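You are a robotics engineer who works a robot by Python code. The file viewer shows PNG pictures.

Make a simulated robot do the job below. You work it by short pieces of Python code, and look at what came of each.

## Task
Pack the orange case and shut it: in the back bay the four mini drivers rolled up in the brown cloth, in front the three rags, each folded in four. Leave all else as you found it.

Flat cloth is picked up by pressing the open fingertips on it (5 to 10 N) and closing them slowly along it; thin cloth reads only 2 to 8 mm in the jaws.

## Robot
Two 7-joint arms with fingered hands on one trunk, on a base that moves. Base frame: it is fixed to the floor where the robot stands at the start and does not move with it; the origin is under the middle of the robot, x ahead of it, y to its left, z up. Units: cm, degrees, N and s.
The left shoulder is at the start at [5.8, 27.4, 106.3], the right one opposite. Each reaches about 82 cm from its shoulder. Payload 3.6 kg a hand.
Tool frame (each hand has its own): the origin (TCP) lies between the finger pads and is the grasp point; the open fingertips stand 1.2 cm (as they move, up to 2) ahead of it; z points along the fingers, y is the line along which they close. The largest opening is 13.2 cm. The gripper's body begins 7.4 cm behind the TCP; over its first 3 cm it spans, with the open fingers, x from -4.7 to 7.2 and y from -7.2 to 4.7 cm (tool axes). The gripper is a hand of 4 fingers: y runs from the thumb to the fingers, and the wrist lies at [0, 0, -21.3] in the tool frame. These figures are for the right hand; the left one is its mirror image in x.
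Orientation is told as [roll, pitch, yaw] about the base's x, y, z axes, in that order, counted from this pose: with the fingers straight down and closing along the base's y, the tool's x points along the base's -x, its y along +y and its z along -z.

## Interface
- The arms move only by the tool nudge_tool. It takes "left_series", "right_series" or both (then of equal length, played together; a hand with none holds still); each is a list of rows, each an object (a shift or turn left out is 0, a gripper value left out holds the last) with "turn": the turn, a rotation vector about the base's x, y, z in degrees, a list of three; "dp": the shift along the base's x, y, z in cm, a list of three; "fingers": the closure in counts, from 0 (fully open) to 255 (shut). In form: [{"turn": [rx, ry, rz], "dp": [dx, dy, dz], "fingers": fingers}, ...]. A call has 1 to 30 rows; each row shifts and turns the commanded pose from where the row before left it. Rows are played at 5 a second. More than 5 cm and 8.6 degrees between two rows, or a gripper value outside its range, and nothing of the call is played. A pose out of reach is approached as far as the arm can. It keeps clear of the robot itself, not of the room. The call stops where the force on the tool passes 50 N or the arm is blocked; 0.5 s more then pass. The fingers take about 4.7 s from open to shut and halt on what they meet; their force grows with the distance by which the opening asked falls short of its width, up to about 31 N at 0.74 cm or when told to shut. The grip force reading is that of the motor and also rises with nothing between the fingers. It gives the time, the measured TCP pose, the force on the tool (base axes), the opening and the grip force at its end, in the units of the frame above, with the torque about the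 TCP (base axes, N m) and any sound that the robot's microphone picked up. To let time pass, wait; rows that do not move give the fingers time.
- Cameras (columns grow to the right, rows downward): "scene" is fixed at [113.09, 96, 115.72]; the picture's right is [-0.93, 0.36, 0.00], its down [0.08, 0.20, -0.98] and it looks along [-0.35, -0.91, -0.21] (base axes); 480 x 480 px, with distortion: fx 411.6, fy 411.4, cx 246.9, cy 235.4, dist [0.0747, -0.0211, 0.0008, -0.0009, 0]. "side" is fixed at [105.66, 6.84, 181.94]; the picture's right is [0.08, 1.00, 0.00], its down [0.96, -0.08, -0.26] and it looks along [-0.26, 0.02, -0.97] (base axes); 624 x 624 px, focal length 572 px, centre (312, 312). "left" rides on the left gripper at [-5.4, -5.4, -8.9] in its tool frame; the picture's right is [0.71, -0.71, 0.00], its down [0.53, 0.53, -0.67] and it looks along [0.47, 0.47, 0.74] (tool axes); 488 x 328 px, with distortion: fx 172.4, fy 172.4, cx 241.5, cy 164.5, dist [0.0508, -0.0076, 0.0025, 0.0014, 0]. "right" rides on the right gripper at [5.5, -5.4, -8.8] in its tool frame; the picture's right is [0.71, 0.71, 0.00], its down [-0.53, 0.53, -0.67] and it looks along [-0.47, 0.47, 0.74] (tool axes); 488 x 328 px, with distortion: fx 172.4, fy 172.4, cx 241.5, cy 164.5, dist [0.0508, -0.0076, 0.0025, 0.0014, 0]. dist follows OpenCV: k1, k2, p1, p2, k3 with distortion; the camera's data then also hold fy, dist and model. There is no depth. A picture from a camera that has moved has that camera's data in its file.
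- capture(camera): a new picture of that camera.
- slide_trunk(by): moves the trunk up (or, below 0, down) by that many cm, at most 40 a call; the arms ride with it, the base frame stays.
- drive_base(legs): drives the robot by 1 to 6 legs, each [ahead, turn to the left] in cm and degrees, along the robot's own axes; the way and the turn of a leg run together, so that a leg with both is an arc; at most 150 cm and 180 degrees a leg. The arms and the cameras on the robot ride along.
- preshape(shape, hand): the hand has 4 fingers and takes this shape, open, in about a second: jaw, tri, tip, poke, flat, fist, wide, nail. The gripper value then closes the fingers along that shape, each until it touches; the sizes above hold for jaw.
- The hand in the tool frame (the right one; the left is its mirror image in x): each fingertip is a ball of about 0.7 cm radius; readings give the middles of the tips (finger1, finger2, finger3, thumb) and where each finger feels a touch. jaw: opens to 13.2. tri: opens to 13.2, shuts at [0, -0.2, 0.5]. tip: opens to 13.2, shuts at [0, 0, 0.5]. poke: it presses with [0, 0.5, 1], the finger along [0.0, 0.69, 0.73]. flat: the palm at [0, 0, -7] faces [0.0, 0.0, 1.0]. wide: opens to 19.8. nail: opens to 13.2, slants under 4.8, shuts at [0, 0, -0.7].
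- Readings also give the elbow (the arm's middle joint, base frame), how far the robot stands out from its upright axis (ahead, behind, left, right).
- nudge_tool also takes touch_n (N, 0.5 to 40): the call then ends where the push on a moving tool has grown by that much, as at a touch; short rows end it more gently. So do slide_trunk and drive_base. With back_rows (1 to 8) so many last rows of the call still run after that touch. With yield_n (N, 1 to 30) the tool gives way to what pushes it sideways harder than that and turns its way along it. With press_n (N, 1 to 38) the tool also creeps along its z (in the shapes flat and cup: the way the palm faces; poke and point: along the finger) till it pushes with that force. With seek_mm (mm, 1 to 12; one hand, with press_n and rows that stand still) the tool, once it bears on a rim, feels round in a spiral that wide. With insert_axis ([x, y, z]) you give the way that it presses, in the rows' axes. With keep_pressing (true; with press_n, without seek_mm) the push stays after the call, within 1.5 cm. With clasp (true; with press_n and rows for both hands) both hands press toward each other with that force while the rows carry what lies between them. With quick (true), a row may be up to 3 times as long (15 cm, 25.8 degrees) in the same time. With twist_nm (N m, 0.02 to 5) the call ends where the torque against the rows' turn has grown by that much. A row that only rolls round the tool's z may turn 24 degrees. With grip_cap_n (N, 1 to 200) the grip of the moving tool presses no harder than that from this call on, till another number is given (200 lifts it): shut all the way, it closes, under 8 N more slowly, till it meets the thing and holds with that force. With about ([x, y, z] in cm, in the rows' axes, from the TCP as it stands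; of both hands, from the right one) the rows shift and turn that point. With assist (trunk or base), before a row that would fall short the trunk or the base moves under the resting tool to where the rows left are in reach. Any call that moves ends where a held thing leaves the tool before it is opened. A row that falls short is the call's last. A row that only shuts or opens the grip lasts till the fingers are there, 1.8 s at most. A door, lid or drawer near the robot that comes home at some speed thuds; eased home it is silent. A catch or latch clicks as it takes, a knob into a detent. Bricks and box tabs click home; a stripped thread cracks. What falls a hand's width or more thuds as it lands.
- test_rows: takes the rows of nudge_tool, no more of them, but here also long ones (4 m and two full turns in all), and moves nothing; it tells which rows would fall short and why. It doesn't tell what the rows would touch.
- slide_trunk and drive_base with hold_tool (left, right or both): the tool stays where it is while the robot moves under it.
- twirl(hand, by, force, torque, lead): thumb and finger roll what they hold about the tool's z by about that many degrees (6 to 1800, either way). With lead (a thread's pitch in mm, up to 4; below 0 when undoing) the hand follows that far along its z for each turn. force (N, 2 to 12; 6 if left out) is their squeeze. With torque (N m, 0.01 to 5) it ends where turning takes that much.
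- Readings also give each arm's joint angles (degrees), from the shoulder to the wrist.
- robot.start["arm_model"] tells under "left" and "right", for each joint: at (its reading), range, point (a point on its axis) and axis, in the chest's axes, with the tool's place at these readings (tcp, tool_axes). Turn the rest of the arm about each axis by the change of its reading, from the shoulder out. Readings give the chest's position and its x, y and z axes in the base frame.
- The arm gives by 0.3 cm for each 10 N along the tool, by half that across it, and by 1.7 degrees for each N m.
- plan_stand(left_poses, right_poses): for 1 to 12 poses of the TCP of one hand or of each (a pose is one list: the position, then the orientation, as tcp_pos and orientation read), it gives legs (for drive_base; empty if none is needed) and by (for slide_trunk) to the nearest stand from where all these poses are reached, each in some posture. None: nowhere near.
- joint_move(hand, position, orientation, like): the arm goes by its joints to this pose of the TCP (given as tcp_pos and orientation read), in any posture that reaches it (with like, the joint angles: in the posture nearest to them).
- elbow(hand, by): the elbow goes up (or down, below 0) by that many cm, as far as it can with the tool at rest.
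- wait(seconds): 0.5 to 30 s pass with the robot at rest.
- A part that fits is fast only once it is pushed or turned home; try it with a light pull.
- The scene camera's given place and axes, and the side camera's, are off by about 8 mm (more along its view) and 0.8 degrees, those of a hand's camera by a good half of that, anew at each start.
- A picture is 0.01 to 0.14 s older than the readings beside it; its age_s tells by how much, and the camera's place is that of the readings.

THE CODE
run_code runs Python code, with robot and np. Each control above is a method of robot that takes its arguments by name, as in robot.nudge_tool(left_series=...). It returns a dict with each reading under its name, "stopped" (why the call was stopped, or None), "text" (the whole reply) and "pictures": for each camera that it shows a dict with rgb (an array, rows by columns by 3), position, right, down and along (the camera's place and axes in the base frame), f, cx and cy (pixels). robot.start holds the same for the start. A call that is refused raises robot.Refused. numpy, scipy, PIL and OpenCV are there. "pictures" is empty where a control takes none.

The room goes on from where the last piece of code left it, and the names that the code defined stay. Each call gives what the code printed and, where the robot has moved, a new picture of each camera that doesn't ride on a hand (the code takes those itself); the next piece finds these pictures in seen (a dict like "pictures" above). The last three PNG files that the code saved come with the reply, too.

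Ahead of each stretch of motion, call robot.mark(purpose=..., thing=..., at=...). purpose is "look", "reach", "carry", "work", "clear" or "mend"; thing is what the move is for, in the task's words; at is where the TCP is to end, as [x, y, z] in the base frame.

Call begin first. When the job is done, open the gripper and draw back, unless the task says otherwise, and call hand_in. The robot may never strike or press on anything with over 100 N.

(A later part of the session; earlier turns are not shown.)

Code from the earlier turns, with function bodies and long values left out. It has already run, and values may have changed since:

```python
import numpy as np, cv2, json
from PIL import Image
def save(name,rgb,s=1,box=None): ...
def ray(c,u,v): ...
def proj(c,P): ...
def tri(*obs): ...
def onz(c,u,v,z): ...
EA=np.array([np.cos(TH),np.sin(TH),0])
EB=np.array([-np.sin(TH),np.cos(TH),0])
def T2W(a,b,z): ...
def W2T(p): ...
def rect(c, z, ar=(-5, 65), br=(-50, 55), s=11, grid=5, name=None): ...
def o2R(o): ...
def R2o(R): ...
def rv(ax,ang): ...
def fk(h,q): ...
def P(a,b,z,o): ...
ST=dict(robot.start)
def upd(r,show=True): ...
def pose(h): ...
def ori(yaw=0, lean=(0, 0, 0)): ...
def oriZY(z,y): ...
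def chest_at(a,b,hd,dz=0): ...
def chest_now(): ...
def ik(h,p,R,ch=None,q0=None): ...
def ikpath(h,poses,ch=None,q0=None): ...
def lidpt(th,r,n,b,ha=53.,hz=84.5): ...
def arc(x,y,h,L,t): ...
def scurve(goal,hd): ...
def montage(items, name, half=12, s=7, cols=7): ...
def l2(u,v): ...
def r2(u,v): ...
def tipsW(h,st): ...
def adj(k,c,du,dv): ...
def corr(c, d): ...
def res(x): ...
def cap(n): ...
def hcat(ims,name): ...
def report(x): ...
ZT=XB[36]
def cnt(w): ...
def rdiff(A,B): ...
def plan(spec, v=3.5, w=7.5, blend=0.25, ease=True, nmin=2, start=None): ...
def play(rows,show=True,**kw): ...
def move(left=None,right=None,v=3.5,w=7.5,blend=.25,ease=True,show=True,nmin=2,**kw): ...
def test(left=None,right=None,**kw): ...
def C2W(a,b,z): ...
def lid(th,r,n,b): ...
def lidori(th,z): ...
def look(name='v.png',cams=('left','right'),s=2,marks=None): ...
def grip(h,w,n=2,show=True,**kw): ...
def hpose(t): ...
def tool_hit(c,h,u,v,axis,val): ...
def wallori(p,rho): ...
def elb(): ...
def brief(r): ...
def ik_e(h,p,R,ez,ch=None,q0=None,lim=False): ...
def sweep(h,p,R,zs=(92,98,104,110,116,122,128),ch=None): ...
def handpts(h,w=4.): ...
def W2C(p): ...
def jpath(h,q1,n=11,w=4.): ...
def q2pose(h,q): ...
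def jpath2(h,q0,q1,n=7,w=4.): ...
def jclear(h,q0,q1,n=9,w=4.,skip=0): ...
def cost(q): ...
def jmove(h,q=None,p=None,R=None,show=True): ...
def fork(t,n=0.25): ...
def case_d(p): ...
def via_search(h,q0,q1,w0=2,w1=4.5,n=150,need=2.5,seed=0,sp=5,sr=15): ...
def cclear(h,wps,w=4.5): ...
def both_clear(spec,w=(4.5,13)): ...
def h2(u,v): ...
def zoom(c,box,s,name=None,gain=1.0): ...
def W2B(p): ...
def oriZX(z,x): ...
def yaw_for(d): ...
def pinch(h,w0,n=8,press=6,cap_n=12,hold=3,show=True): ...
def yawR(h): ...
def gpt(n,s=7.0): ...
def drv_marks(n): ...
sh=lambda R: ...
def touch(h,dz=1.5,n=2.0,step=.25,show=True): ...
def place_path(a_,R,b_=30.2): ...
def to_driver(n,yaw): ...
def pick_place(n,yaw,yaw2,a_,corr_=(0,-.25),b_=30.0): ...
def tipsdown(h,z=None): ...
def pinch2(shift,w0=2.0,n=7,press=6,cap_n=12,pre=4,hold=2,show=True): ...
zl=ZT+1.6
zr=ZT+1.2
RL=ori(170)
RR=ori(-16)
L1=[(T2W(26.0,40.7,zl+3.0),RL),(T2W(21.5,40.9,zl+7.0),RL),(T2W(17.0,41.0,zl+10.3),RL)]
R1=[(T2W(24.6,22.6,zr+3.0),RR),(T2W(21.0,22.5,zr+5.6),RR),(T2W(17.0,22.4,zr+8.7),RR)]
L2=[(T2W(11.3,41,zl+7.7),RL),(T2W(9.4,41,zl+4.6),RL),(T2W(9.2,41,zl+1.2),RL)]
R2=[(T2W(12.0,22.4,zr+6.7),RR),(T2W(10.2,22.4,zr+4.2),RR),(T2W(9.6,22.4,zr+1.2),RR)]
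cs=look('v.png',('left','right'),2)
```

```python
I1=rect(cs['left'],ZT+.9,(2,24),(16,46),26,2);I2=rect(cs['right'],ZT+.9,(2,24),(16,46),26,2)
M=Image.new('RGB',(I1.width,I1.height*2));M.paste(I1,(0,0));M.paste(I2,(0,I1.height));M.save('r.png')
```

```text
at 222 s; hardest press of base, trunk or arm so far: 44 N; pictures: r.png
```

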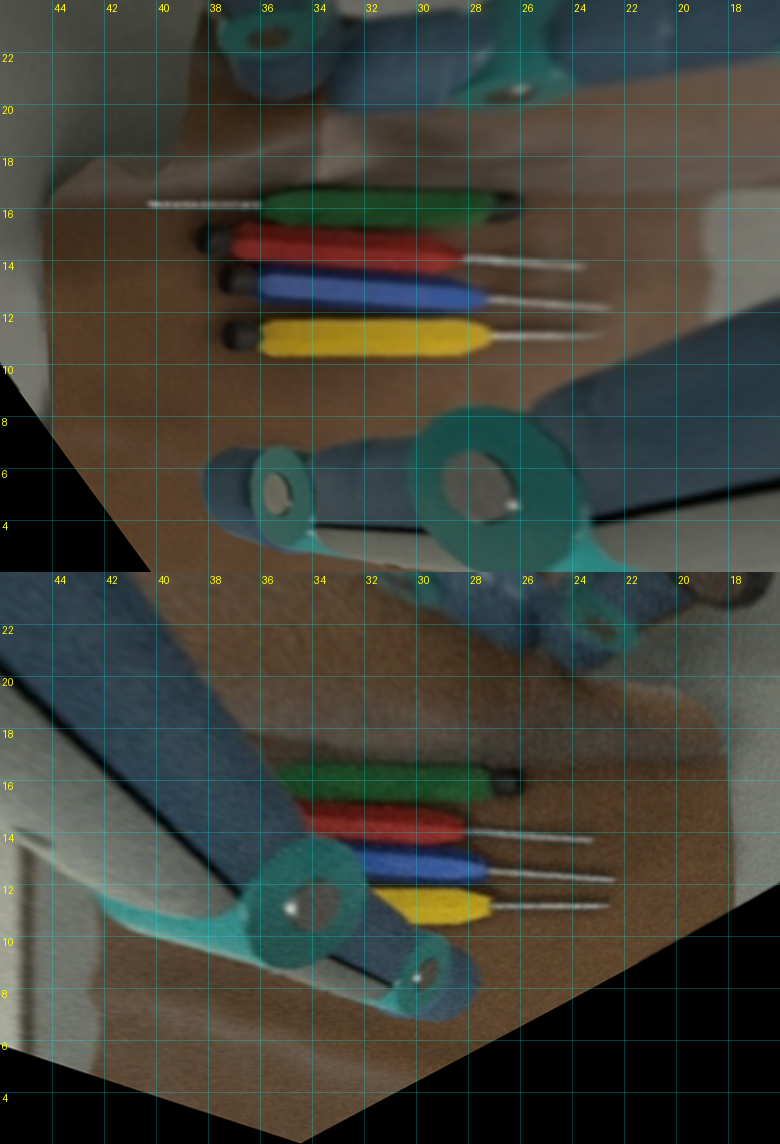

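```python
L2=[(T2W(11.6,41.1,zl+7.6),ori(180)),(T2W(9.2,41.2,zl+4.3),ori(190)),(T2W(8.9,41.2,zl+0.7),ori(195))]
R2=[(T2W(12.2,22.3,zr+6.6),RR),(T2W(10.0,22.2,zr+3.9),RR),(T2W(9.3,22.2,zr+0.7),RR)]
t=test(L2,R2,v=1.5)
if 'every row' in t['text']:
    robot.mark(purpose='work',thing='brown cloth',at=L2[-1][0].tolist())
    r=move(L2,R2,v=1.5)
    cs=look('v.png',('left','right'),2)
    zoom(cap('scene'),(200,300,480,480),4,'sc.png')
    for h in('left','right'):print(h,[W2T(p).round(1) for p in tipsW(h,ST)])
```

```text
12 rows: every row is in reach
left fingertips at the last pose, as now bent (base frame): [[74.3, 53.5, 79.7], [81.6, 55.9, 80.0], [88.1, 59.6, 79.8], [81.0, 57.1, 80.0]]
right fingertips at the last pose, as now bent (base frame): [[77.3, 38.8, 79.3], [84.8, 38.3, 79.5], [92.3, 37.0, 79.4], [84.7, 37.2, 79.4]]
t=224.7 stopped=None
 l: T[8.82, 41.11, 80.18] o[0.2, 0.0, -156.3] F[0.7, -1.8, 0.5] open 1.1 g 11.8 q[95, 57, -123, 113, -95, 44, 156]
 r: T[9.41, 22.23, 79.76] o[-0.2, -0.2, -6.9] F[-0.3, 1.4, 0.3] open 0.76 g 12.1 q[82, 3, -88, 83, 78, -76, 44]
elbows [ -6.   54.8 122.5] [ 19.9  -3.6 108.8]
left [array([ 1.4, 39.2, 79.8]), array([ 9.1, 40.4, 80. ]), array([16.2, 43. , 79.8]), array([ 8.6, 41.6, 79.9])]
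right [array([ 2.1, 24.3, 79.3]), array([ 9.6, 22.7, 79.6]), array([16.7, 20.1, 79.3]), array([ 9.3, 21.7, 79.4])]
at 227 s; hardest press of base, trunk or arm so far: 44 N; pictures: scene, side, v.png, sc.png
```

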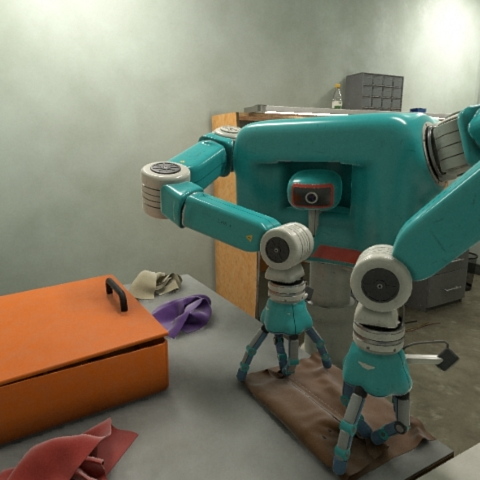

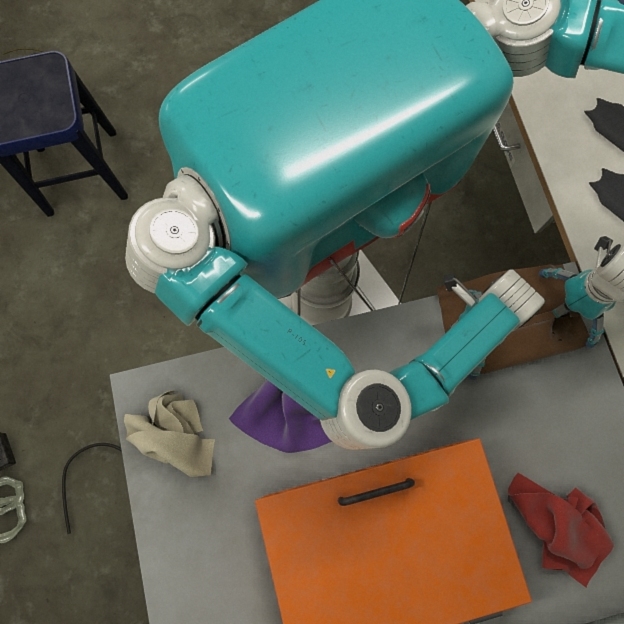

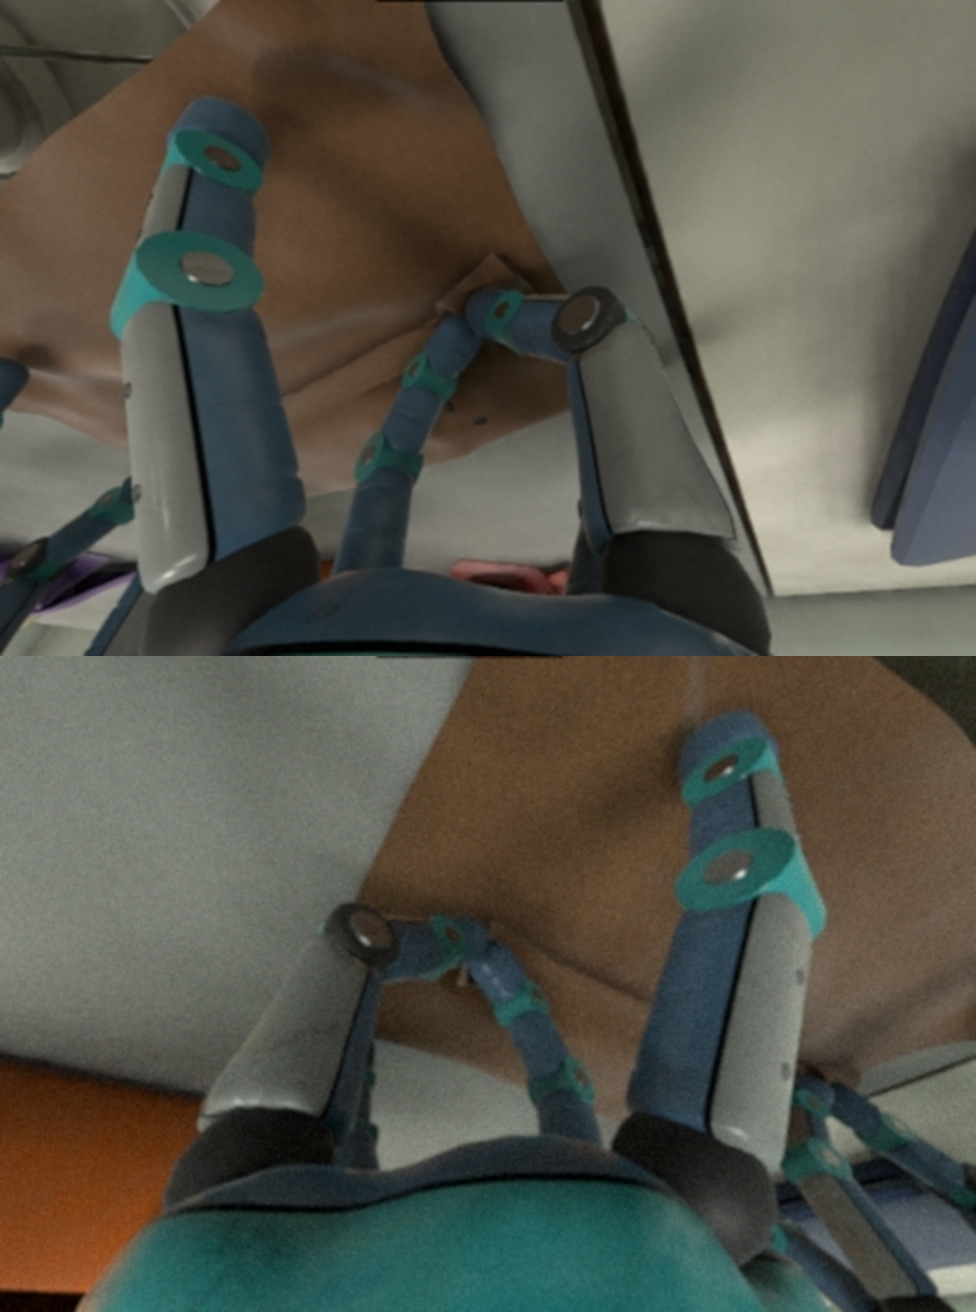

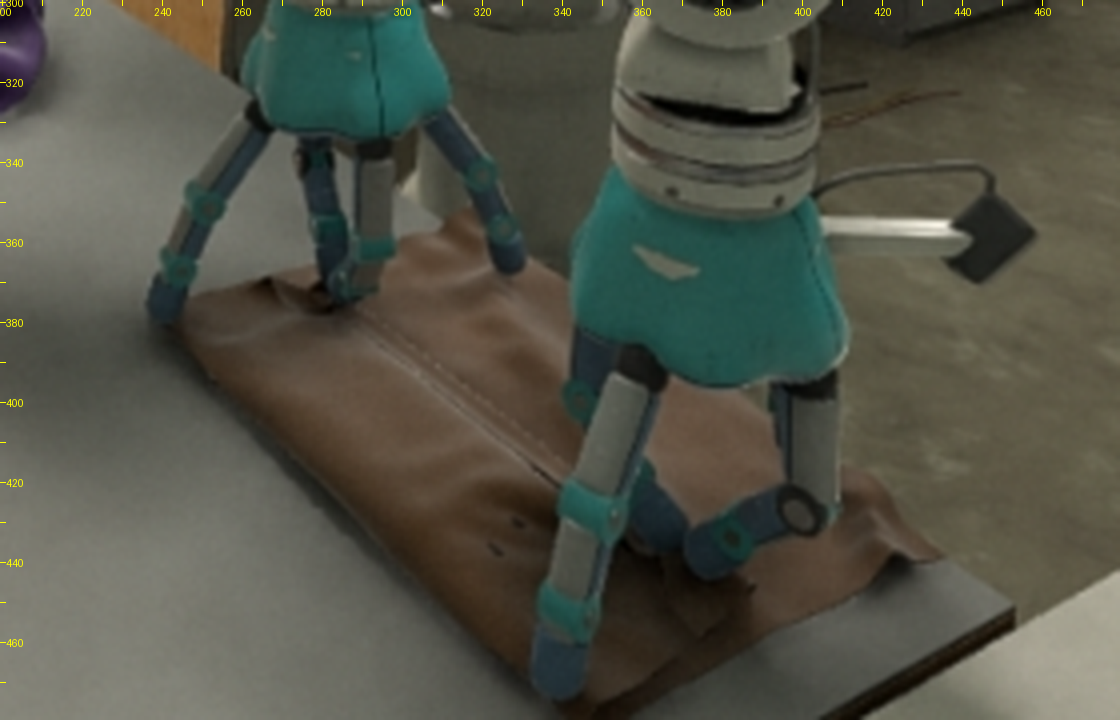

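```python
L3=[(T2W(9.2,41.15,zl+0.3),ori(195)),(T2W(12.6,41.15,zl+0.3),ori(195))]
R3=[(T2W(9.7,22.2,zr+0.3),RR),(T2W(13.0,22.2,zr+0.3),RR)]
robot.mark(purpose='work',thing='brown cloth',at=L3[-1][0].tolist())
r=move(L3,R3,v=.7)
cs=look('v.png',('left','right'),2)
zoom(cap('scene'),(200,300,480,480),4,'sc.png')
rect(cap('side'),ZT+.8,(-5,35),(12,50),22,2,'top.png')
for h in('left','right'):print(h,[W2T(p).round(1) for p in tipsW(h,ST)])
```

```text
t=229.4 stopped=None
 l: T[12.67, 41.14, 79.77] o[0.1, 0.1, -155.8] F[0.7, -2.7, 0.8] open 1.1 g 12.0 q[93, 53, -120, 105, -89, 46, 150]
 r: T[12.9, 22.16, 79.37] o[-0.2, -0.1, -6.9] F[-0.9, 2.3, 0.5] open 0.74 g 12.0 q[81, 5, -88, 79, 78, -76, 38]
elbows [ -4.2  53.7 121.3] [ 20.5  -4.6 108.7]
left [array([ 5.3, 39.1, 79.4]), array([12.9, 40.4, 79.6]), array([20. , 43.1, 79.4]), array([12.5, 41.6, 79.5])]
right [array([ 5.6, 24.2, 78.9]), array([13.1, 22.6, 79.2]), array([20.2, 20.1, 78.9]), array([12.7, 21.6, 79.1])]
at 229 s; hardest press of base, trunk or arm so far: 44 N; pictures: scene, side, v.png, sc.png, top.png
```

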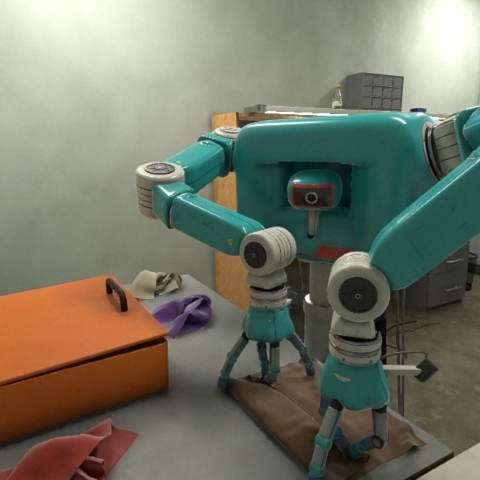

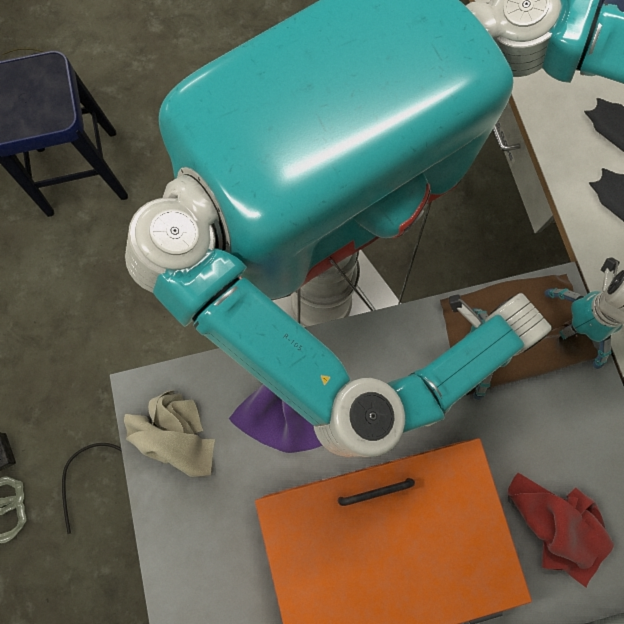

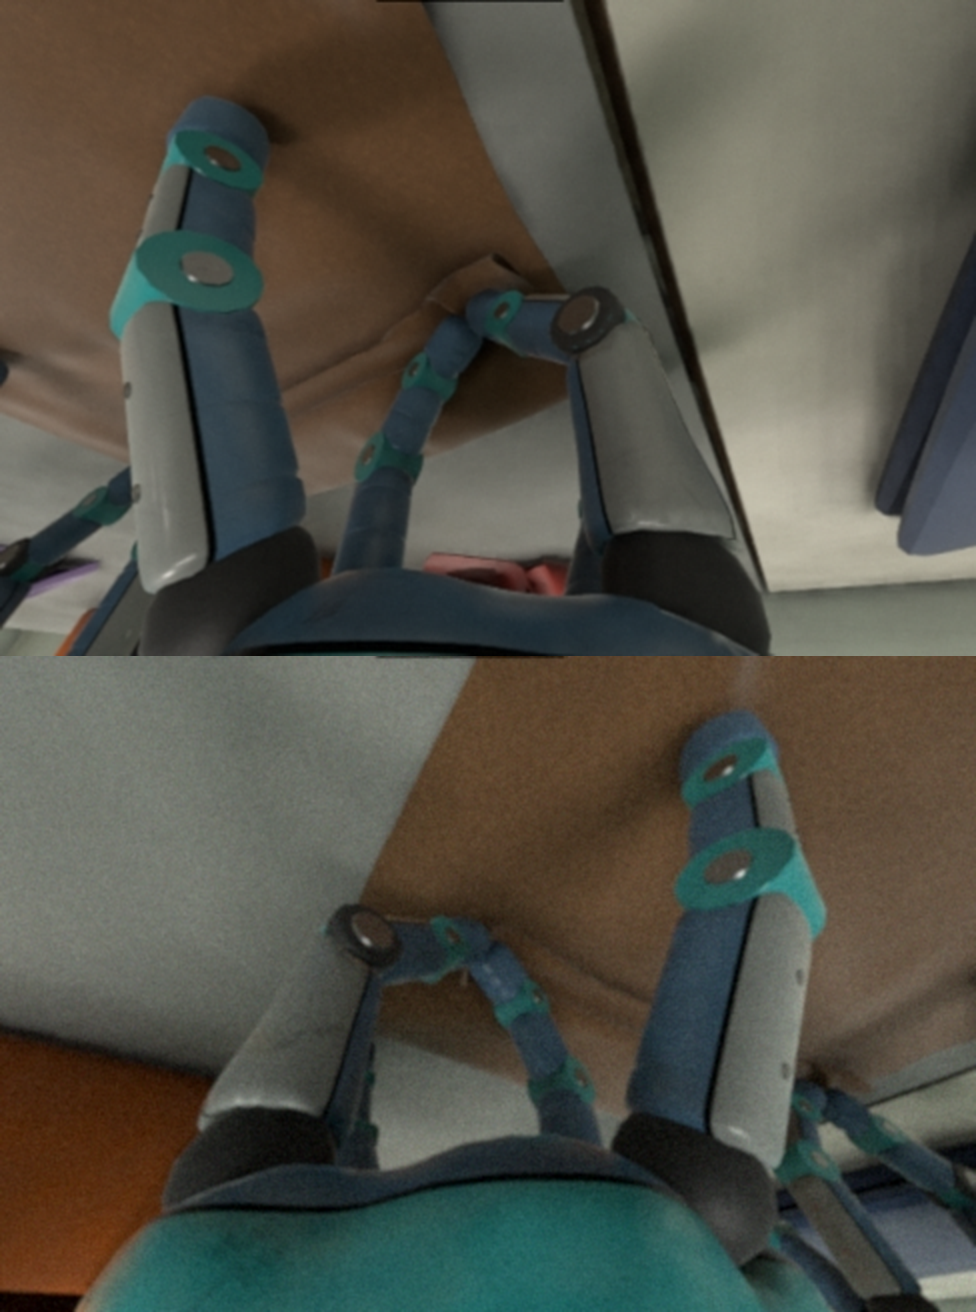

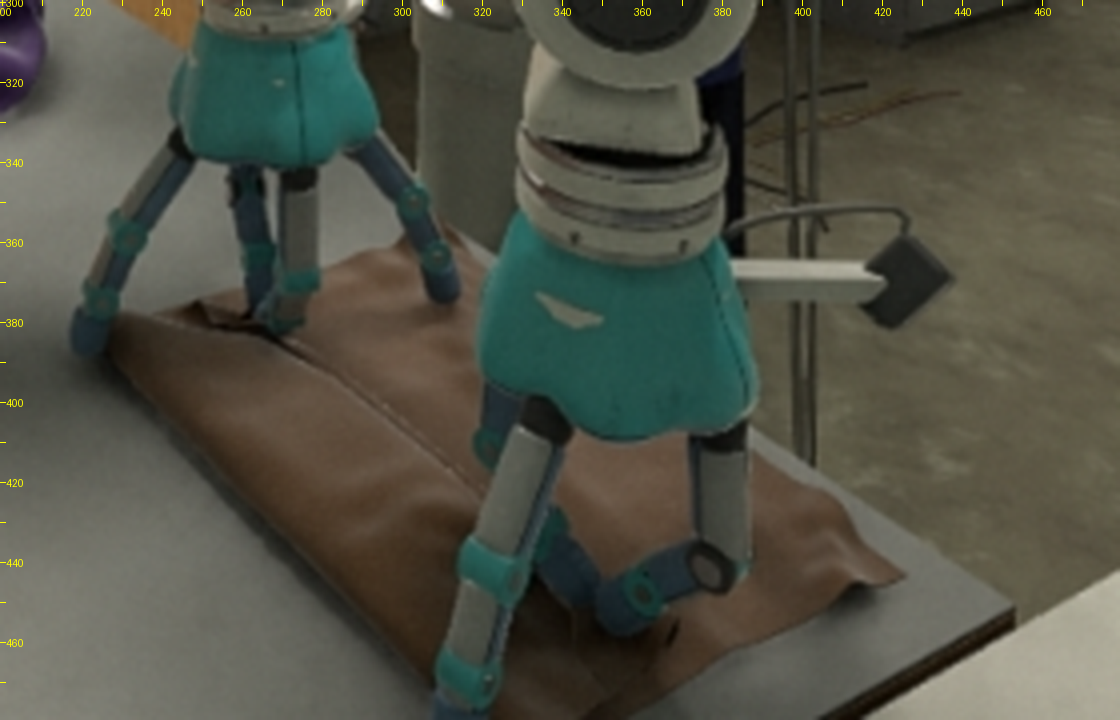

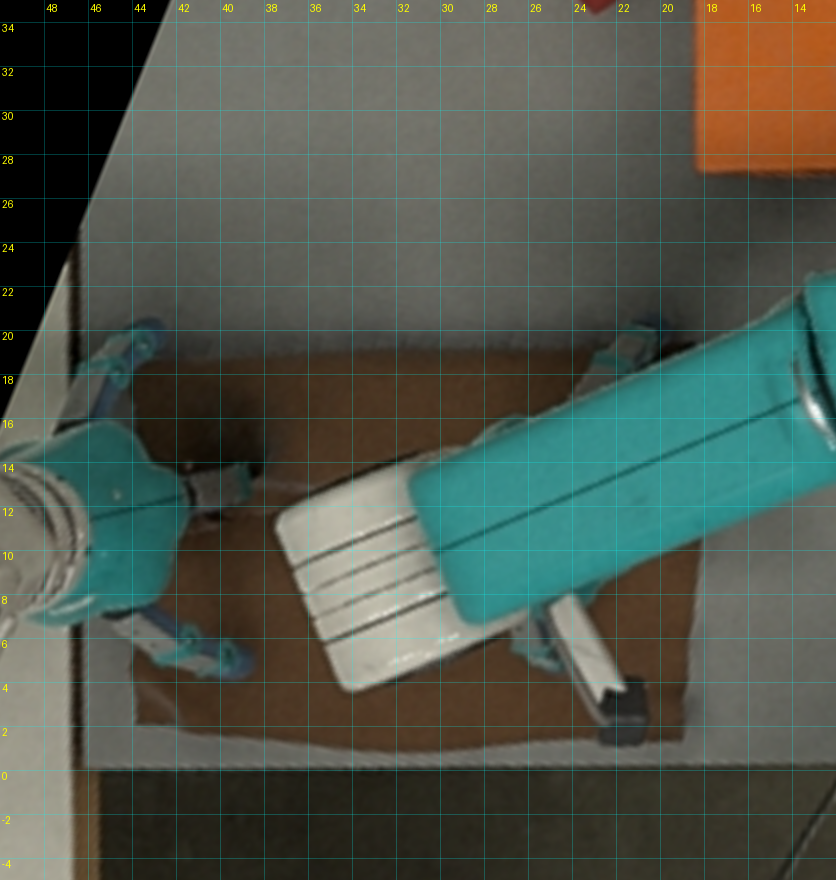

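```python
def rect2(cs,z,ar,br,s,name,gain=1.6,grid=2):
    ims=[]
    for c in cs:
        c=dict(c);c['rgb']=np.clip(c['rgb'].astype(float)*gain,0,255).astype(np.uint8);ims.append(rect(c,z,ar,br,s,grid))
    M=Image.new('RGB',(ims[0].width,sum(i.height for i in ims)));y=0
    for i in ims:M.paste(i,(0,y));y+=i.height
    M.save(name)
rect2([cs['left'],cs['right'],cap('scene')],ZT+.5,(4,22),(16,46),24,'r.png',1.8)
zoom(cs['left'],(100,100,320,260),5,'z.png',1.8)
```

```text
at 229 s; hardest press of base, trunk or arm so far: 44 N; pictures: r.png, z.png
```

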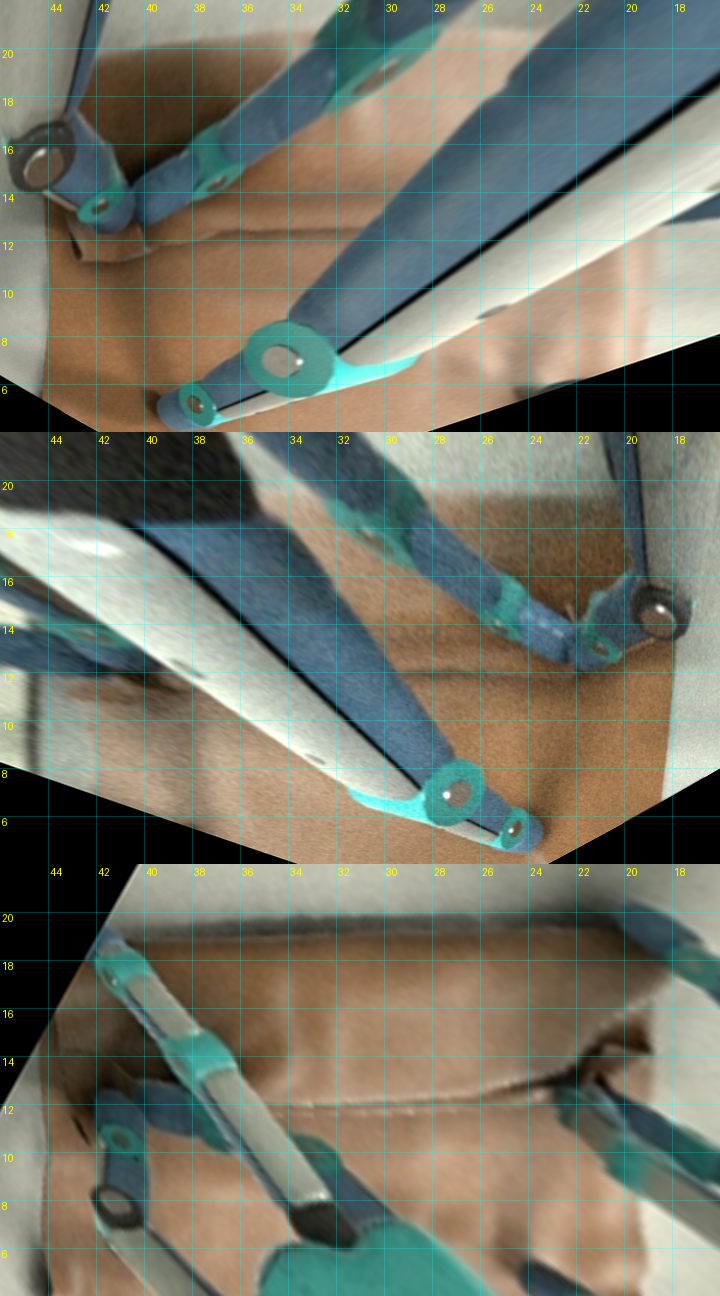

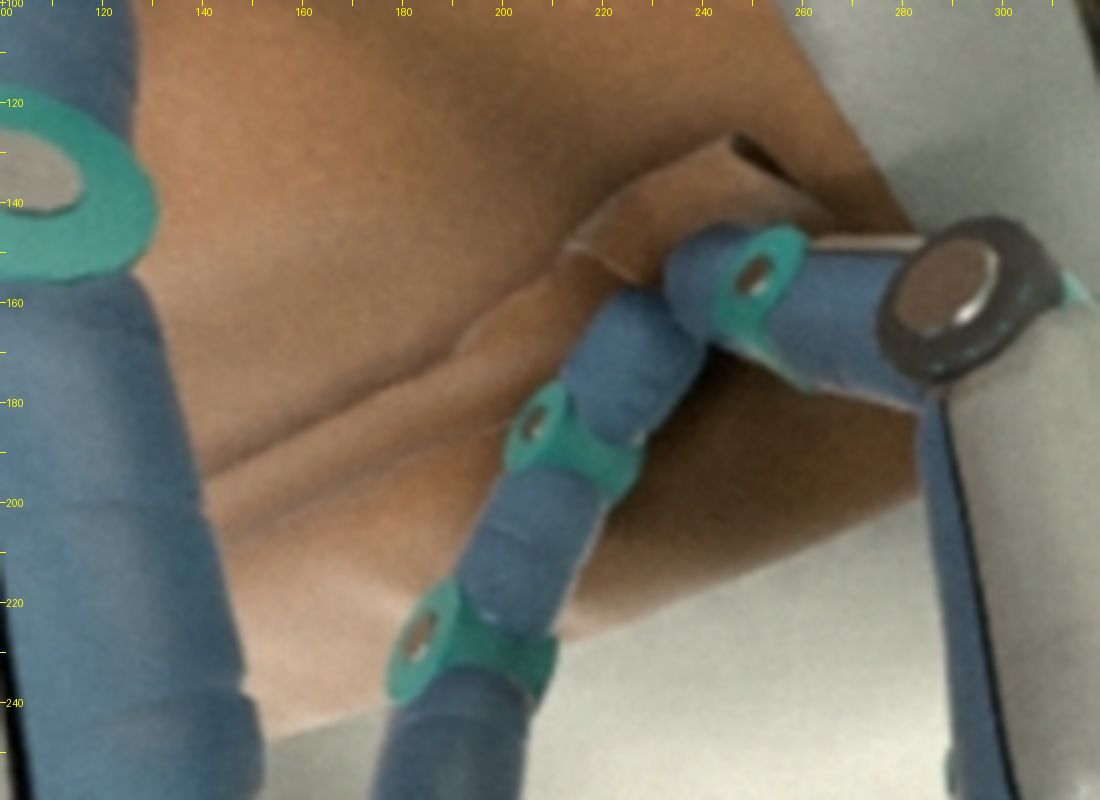

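```python
L4=[(T2W(12.0,41.6,zl+2.6),ori(190)),(T2W(6.0,41.3,zl+3.0),ori(180)),(T2W(3.6,41.0,zl+1.0),ori(176))]
R4=[(T2W(12.3,21.6,zr+2.6),RR),(T2W(5.6,21.9,zr+3.0),ori(-10)),(T2W(3.2,22.2,zr+1.0),ori(-8))]
t=test(L4,R4,v=2.0)
if 'every row' in t['text']:
    robot.mark(purpose='clear',thing='brown cloth',at=L4[0][0].tolist())
    dl=(-.15*EA+.10*EB).tolist();dr=(-.15*EA-.10*EB).tolist()
    r=upd(robot.nudge_tool(left_series=[{'fingers':cnt(2.8)},{'dp':[0,0,0]},{'dp':dl},{'dp':dl}],right_series=[{'fingers':cnt(2.8)},{'dp':[0,0,0]},{'dp':dr},{'dp':dr}]))
    robot.mark(purpose='reach',thing='brown cloth',at=L4[-1][0].tolist())
    r=move(L4,R4,v=2.0)
    cs=look('v.png',('left','right'),2)
    zoom(cap('scene'),(200,300,480,480),4,'sc.png')
    rect(cap('side'),ZT+.8,(-5,35),(12,50),22,2,'top.png')
    for h in('left','right'):print(h,[W2T(p).round(1) for p in tipsW(h,ST)])
```

```text
9 rows: every row is in reach
left fingertips at the last pose, as now bent (base frame): [[68.5, 54.9, 80.0], [76.1, 54.9, 80.2], [83.6, 56.3, 80.0], [76.0, 56.2, 80.2]]
right fingertips at the last pose, as now bent (base frame): [[71.2, 36.8, 79.6], [78.7, 37.4, 79.8], [86.3, 37.1, 79.6], [78.7, 36.4, 79.7]]
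t=231.2 stopped=None
 l: T[12.38, 41.41, 79.79] o[0.0, 0.1, -155.8] F[0.5, -0.5, 0.6] open 2.74 g 0.0 q[93, 54, -120, 105, -89, 45, 150]
 r: T[12.65, 21.97, 79.36] o[0.2, -0.3, -6.8] F[0.0, 0.1, 0.1] open 2.78 g 0.1 q[81, 5, -88, 80, 78, -75, 39]
elbows [ -4.4  53.9 121.4] [ 20.6  -4.7 108.7]
t=233.7 stopped=None
 l: T[3.57, 41.0, 80.43] o[0.0, 0.1, -175.0] F[0.5, -0.4, 0.6] open 2.76 g 0.0 q[93, 64, -124, 124, -105, 46, 145]
 r: T[3.22, 22.18, 80.04] o[-0.2, 0.0, 1.1] F[0.0, 0.0, 0.1] open 2.78 g 0.0 q[83, -2, -89, 87, 77, -77, 46]
elbows [ -9.4  56.9 122.4] [ 18.1  -1.5 108.8]
left [array([-5.8, 41.6, 81.1]), array([ 3.4, 39. , 79.9]), array([13.2, 40.4, 81.4]), array([ 3.7, 43. , 80. ])]
right [array([-6.1, 23.5, 80.9]), array([ 3.5, 24.3, 79.5]), array([12.7, 20.8, 80.9]), array([ 2.9, 20.3, 79.5])]
at 234 s; hardest press of base, trunk or arm so far: 44 N; pictures: scene, side, v.png, sc.png, top.png
```

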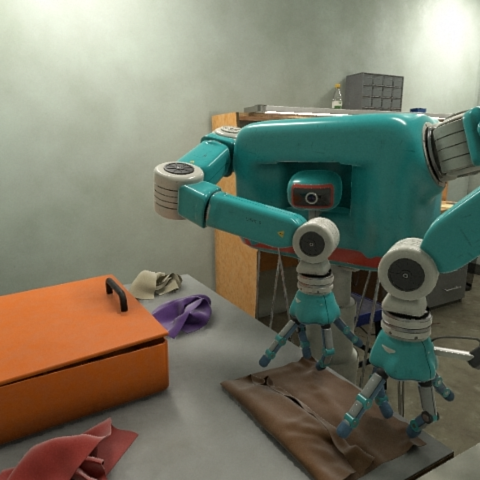

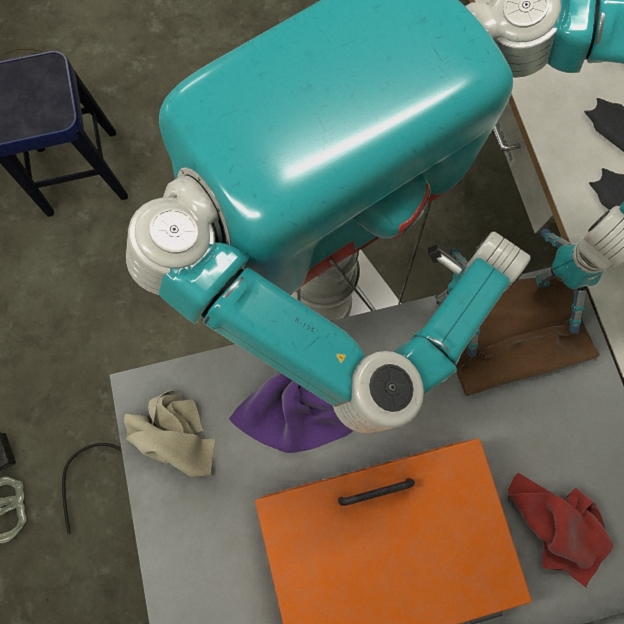

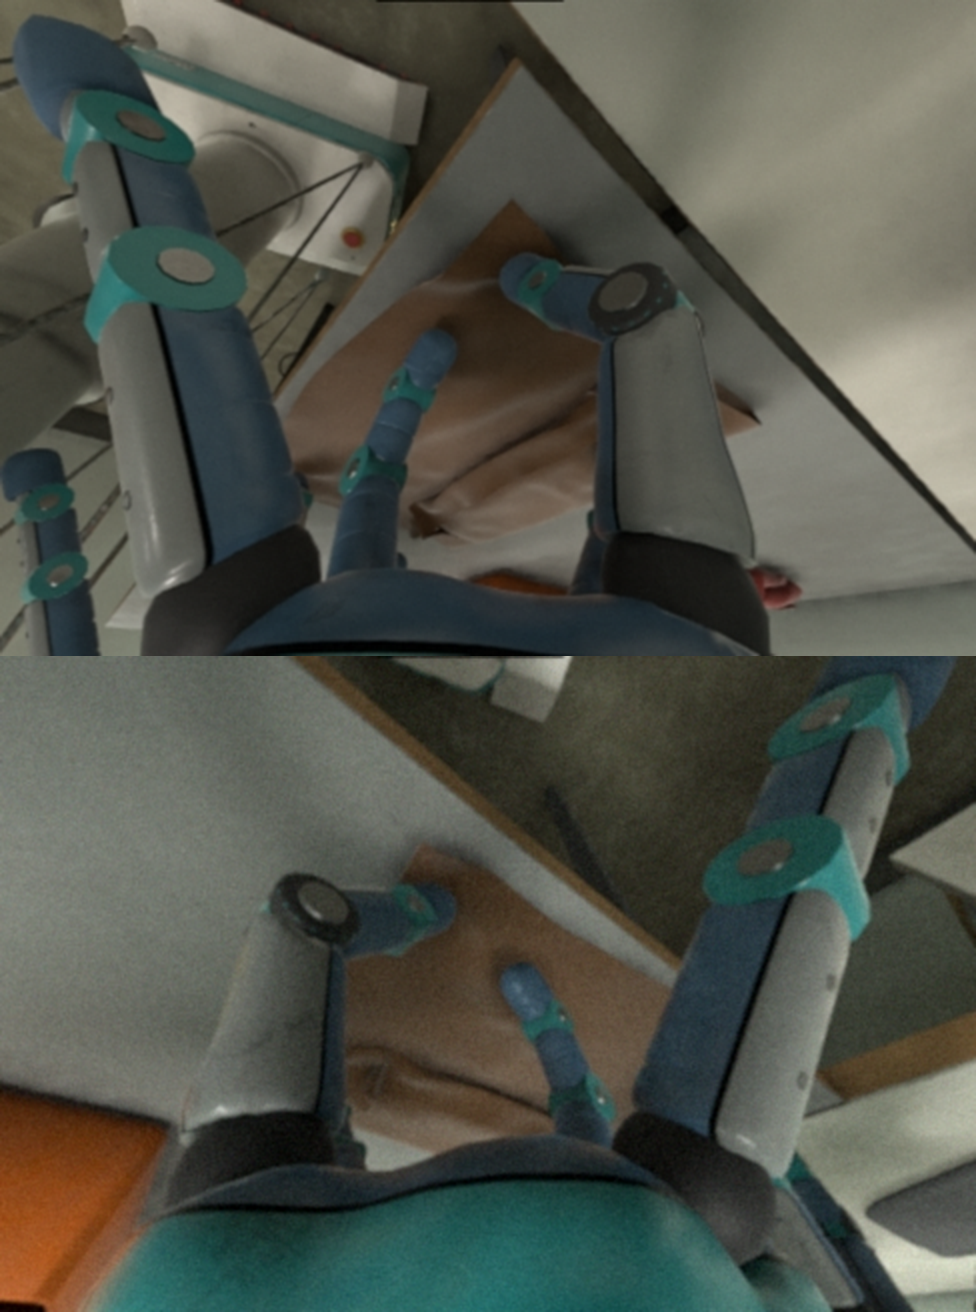

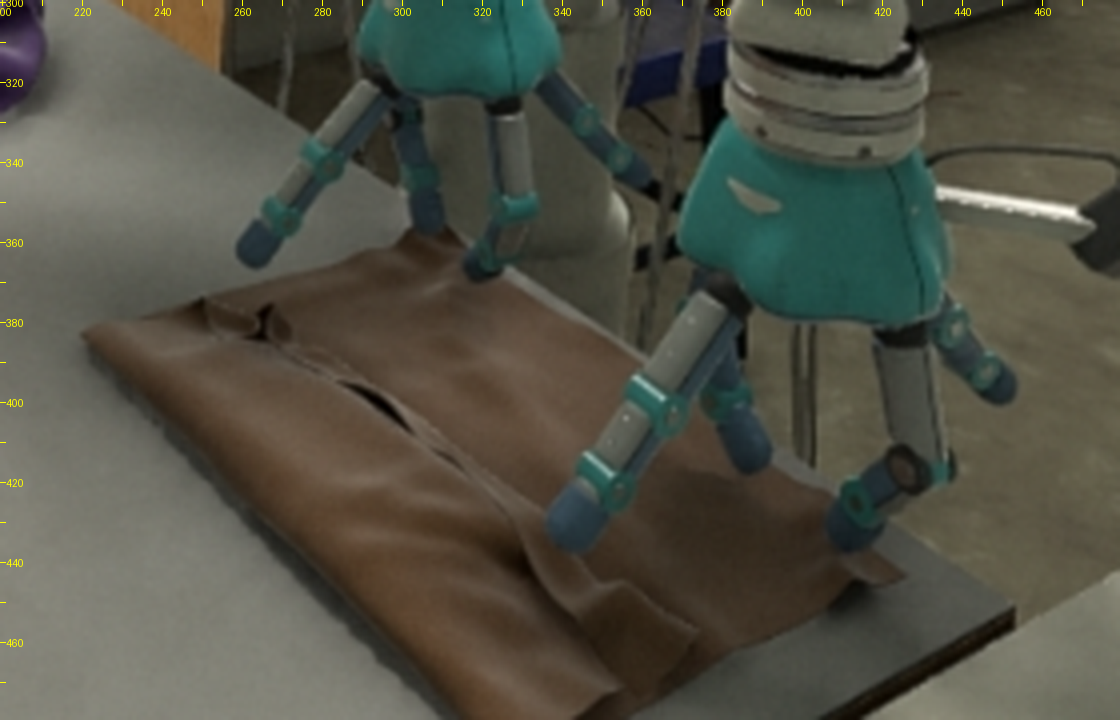

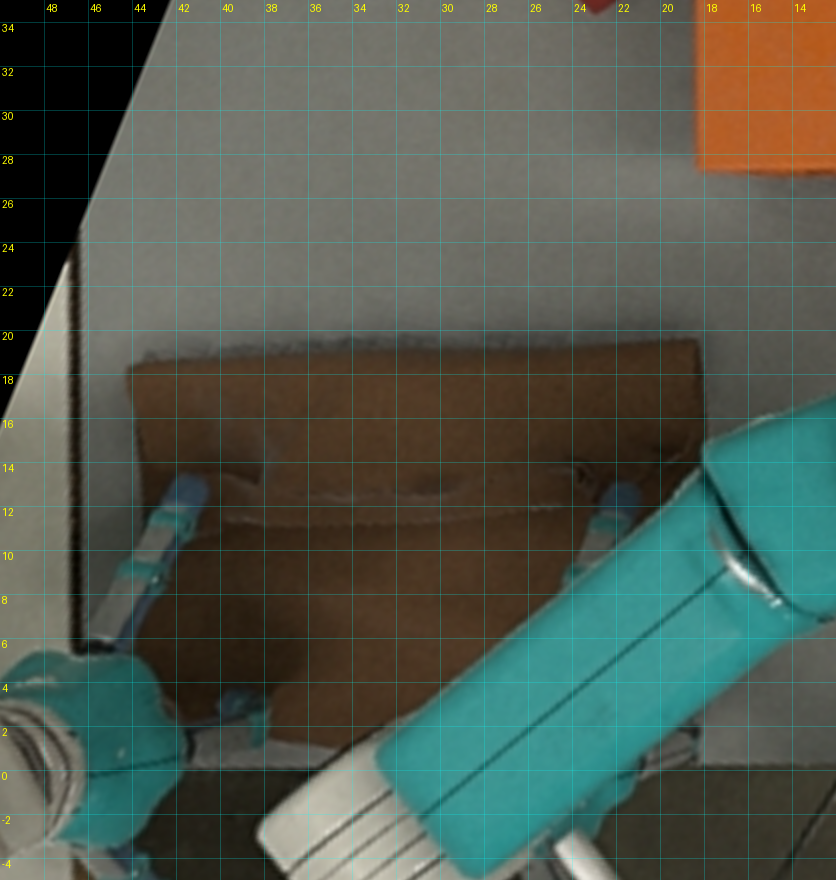

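```python
print('L',[W2T(onz(cs['left'],u,v,ZT+.2)).round(1) for u,v in[(255,100),(210,141),(180,168)]])
print('R',[W2T(onz(cs['right'],u,v,ZT+.2)).round(1) for u,v in[(210,94),(260,122),(300,152)]])
robot.mark(purpose='reach',thing='brown cloth',at=T2W(3.6,41,zl).tolist())
r=move([(T2W(3.6,40.9,ZT+1.8),ori(176))],[(T2W(3.2,22.2,ZT+1.35),ori(-8))],v=.4)
def pinchB(hs,w0,n=10,press=7,cap_n=12,pre=4,hold=3,show=True):
    hs=[hs] if isinstance(hs,str) else hs
    rows=[{'dp':[0,0,0]}]*pre+[{'dp':[0,0,0],'fingers':cnt(w0*(1-(k+1)/n))} for k in range(n)]+[{'dp':[0,0,0]}]*hold
    return upd(robot.nudge_tool(**{k+'_series':rows for k in hs},press_n=press,grip_cap_n=cap_n),show)
r=pinchB(['left','right'],2.8)
cs=look('v.png',('left','right'),2)
for h in('left','right'):print(h,[W2T(p).round(1) for p in tipsW(h,ST)])
```

```text
L [array([ 2.2, 44.3, 78.1]), array([ 1.7, 39.9, 78.1]), array([ 1.3, 35.9, 78.1])]
R [array([ 1.8, 18.7, 78.1]), array([ 1.4, 22.4, 78.1]), array([ 1.4, 26.7, 78.1])]
t=235.2 stopped=None
 l: T[3.58, 40.9, 79.63] o[0.0, 0.1, -175.0] F[0.5, -0.1, 0.5] open 2.76 g 0.0 q[92, 64, -123, 124, -107, 46, 146]
 r: T[3.19, 22.25, 79.27] o[-0.2, 0.0, 1.1] F[-0.1, 0.1, 0.0] open 2.78 g 0.1 q[82, -2, -90, 86, 76, -76, 46]
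elbows [ -9.   56.8 121.8] [ 17.9  -1.5 108.3]
t=238.4 stopped=stopped in row 8 (left hand): the held thing left the tool; the commanded pose is now the measured one
 l: T[3.68, 40.75, 79.4] o[0.0, 0.3, -175.1] F[0.7, -2.0, 9.6] open 1.52 g 0.0 q[91, 63, -123, 123, -107, 46, 146]
 r: T[3.1, 22.16, 78.66] o[-0.3, 0.1, 1.2] F[0.1, 0.0, 2.0] open 1.24 g 8.6 q[82, -3, -90, 86, 76, -76, 45]
  left_mean force: [0.33, 0.13, 4.47]
  right_mean force: [0.03, 0.0, 4.7]
  stopped in row 8 (left hand): the held thing left the tool; the commanded pose is now the measured one
elbows [ -8.9  56.8 121.5] [ 17.7  -1.5 107.9]
left [array([-5.9, 41.5, 80.2]), array([ 3.5, 39.5, 79. ]), array([13.3, 40.1, 80.4]), array([ 3.8, 41.9, 78.9])]
right [array([-5. , 23.3, 78.4]), array([ 3.2, 22.6, 78.6]), array([11.1, 21.1, 78.6]), array([ 3. , 21.5, 78.6])]
at 239 s; hardest press of base, trunk or arm so far: 44 N; pictures: scene, side, v.png
```

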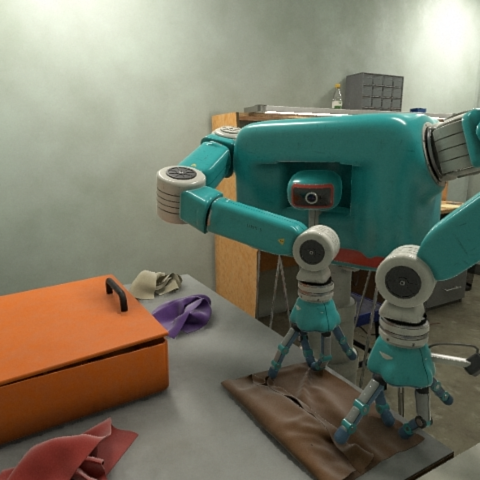

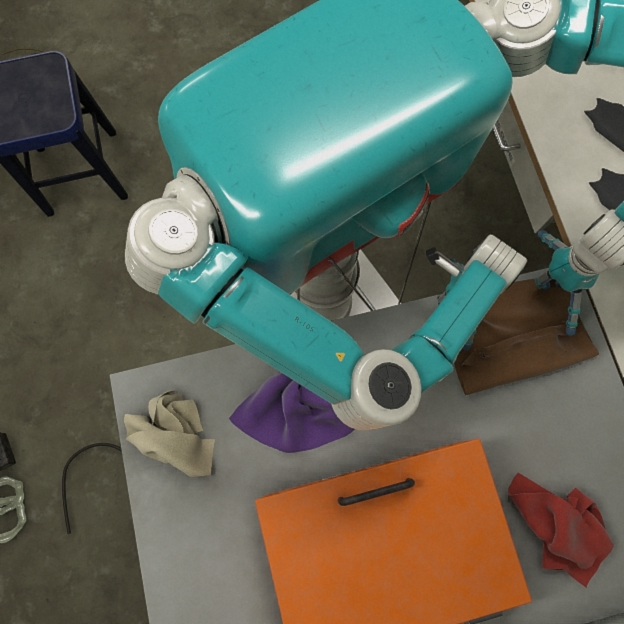

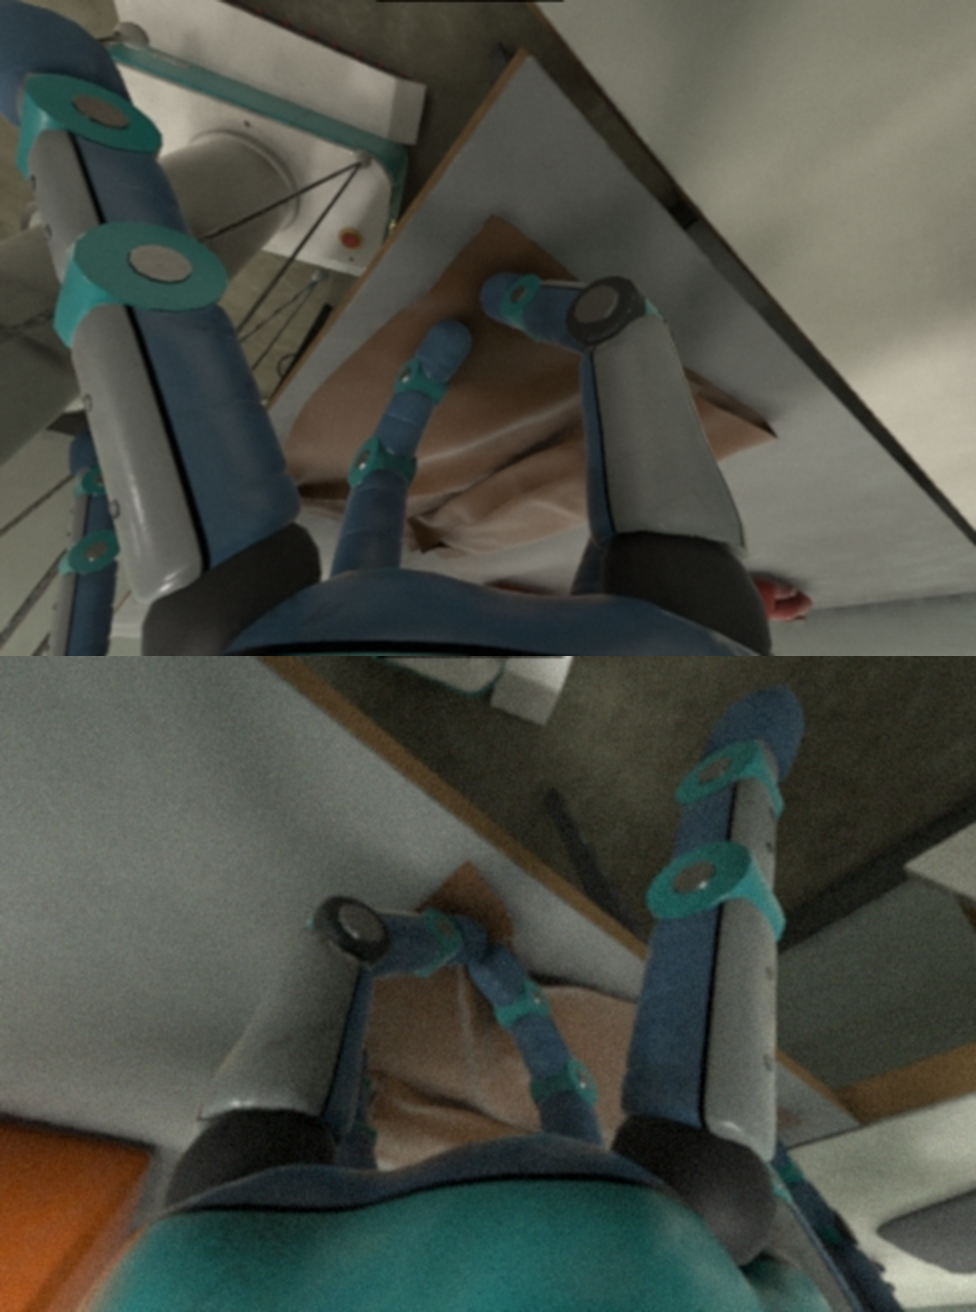

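```python
robot.mark(purpose='mend',thing='brown cloth',at=T2W(3.7,41,zl).tolist())
r=upd(robot.nudge_tool(left_series=[{'dp':[0,0,.5]},{'dp':[0,0,.4],'fingers':cnt(3.0)},{'dp':(.2*EB).tolist()},{'dp':[0,0,0]}],
   right_series=[{'fingers':255},{'dp':[0,0,.2]},{'dp':[0,0,.2]},{'dp':[0,0,0]}],grip_cap_n=12))
touch('left',1.25,2.0)
r=pinch('left',3.0,n=10,press=7,cap_n=12,hold=3)
cs=look('v.png',('left','right'),2)
for h in('left','right'):print(h,[W2T(p).round(1) for p in tipsW(h,ST)])
```

```text
t=239.9 stopped=stopped in row 4 (right hand): the held thing left the tool; the commanded pose is now the measured one
 l: T[3.67, 41.13, 79.92] o[0.0, 0.1, -175.0] F[0.5, -0.2, 0.2] open 2.99 g 0.1 q[92, 64, -123, 124, -106, 46, 145]
 r: T[3.13, 22.25, 79.0] o[-0.3, 0.1, 1.2] F[-0.2, -0.1, 0.1] open 0.23 g 0.0 q[82, -3, -90, 86, 76, -76, 45]
  stopped in row 4 (right hand): the held thing left the tool; the commanded pose is now the measured one
elbows [ -9.3  57.  121.9] [ 17.8  -1.4 108.1]
t=241.4 stopped=stopped in row 3 (left hand): the force on the tool changed by as much as was asked; the commanded pose now lies on the row's line, as far along as the tool got
 l: T[3.7, 41.1, 79.55] o[0.0, 0.1, -175.0] F[0.4, 0.1, 1.3] open 2.99 g 0.0 q[91, 64, -123, 123, -106, 46, 145]
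 r: T[3.18, 22.35, 79.37] o[-0.1, 0.1, 1.1] F[-0.2, -0.3, 2.0] open 0.0 g 11.5 q[82, -2, -90, 86, 76, -76, 45]
  stopped in row 3 (left hand): the force on the tool changed by as much as was asked; the commanded pose now lies on the row's line, as far along as the tool got
elbows [ -9.2  57.  121.6] [ 17.9  -1.4 108.2]
t=246.1 stopped=None
 l: T[3.74, 41.09, 79.18] o[-0.1, 0.4, -175.1] F[0.3, 0.7, 6.5] open 0.74 g 11.9 q[91, 64, -122, 123, -107, 46, 146]
 r: T[3.16, 22.33, 79.37] o[-0.1, 0.1, 1.1] F[-0.3, -0.2, 2.1] open 0.0 g 11.9 q[82, -2, -90, 86, 76, -76, 45]
  left_mean force: [0.16, 0.28, 5.97]
  right_mean force: [-0.06, -0.2, 2.08]
elbows [ -9.1  57.  121.2] [ 17.9  -1.4 108.2]
left [array([-3.9, 41.6, 78.7]), array([ 3.7, 40.6, 79. ]), array([11.5, 40.5, 78.9]), array([ 3.8, 41.4, 79. ])]
right [array([-4.2, 23.3, 79.1]), array([ 3.2, 22.7, 78.4]), array([10.6, 21.3, 78.9]), array([ 3.2, 21.9, 78.7])]
at 246 s; hardest press of base, trunk or arm so far: 44 N; pictures: scene, side, v.png
```

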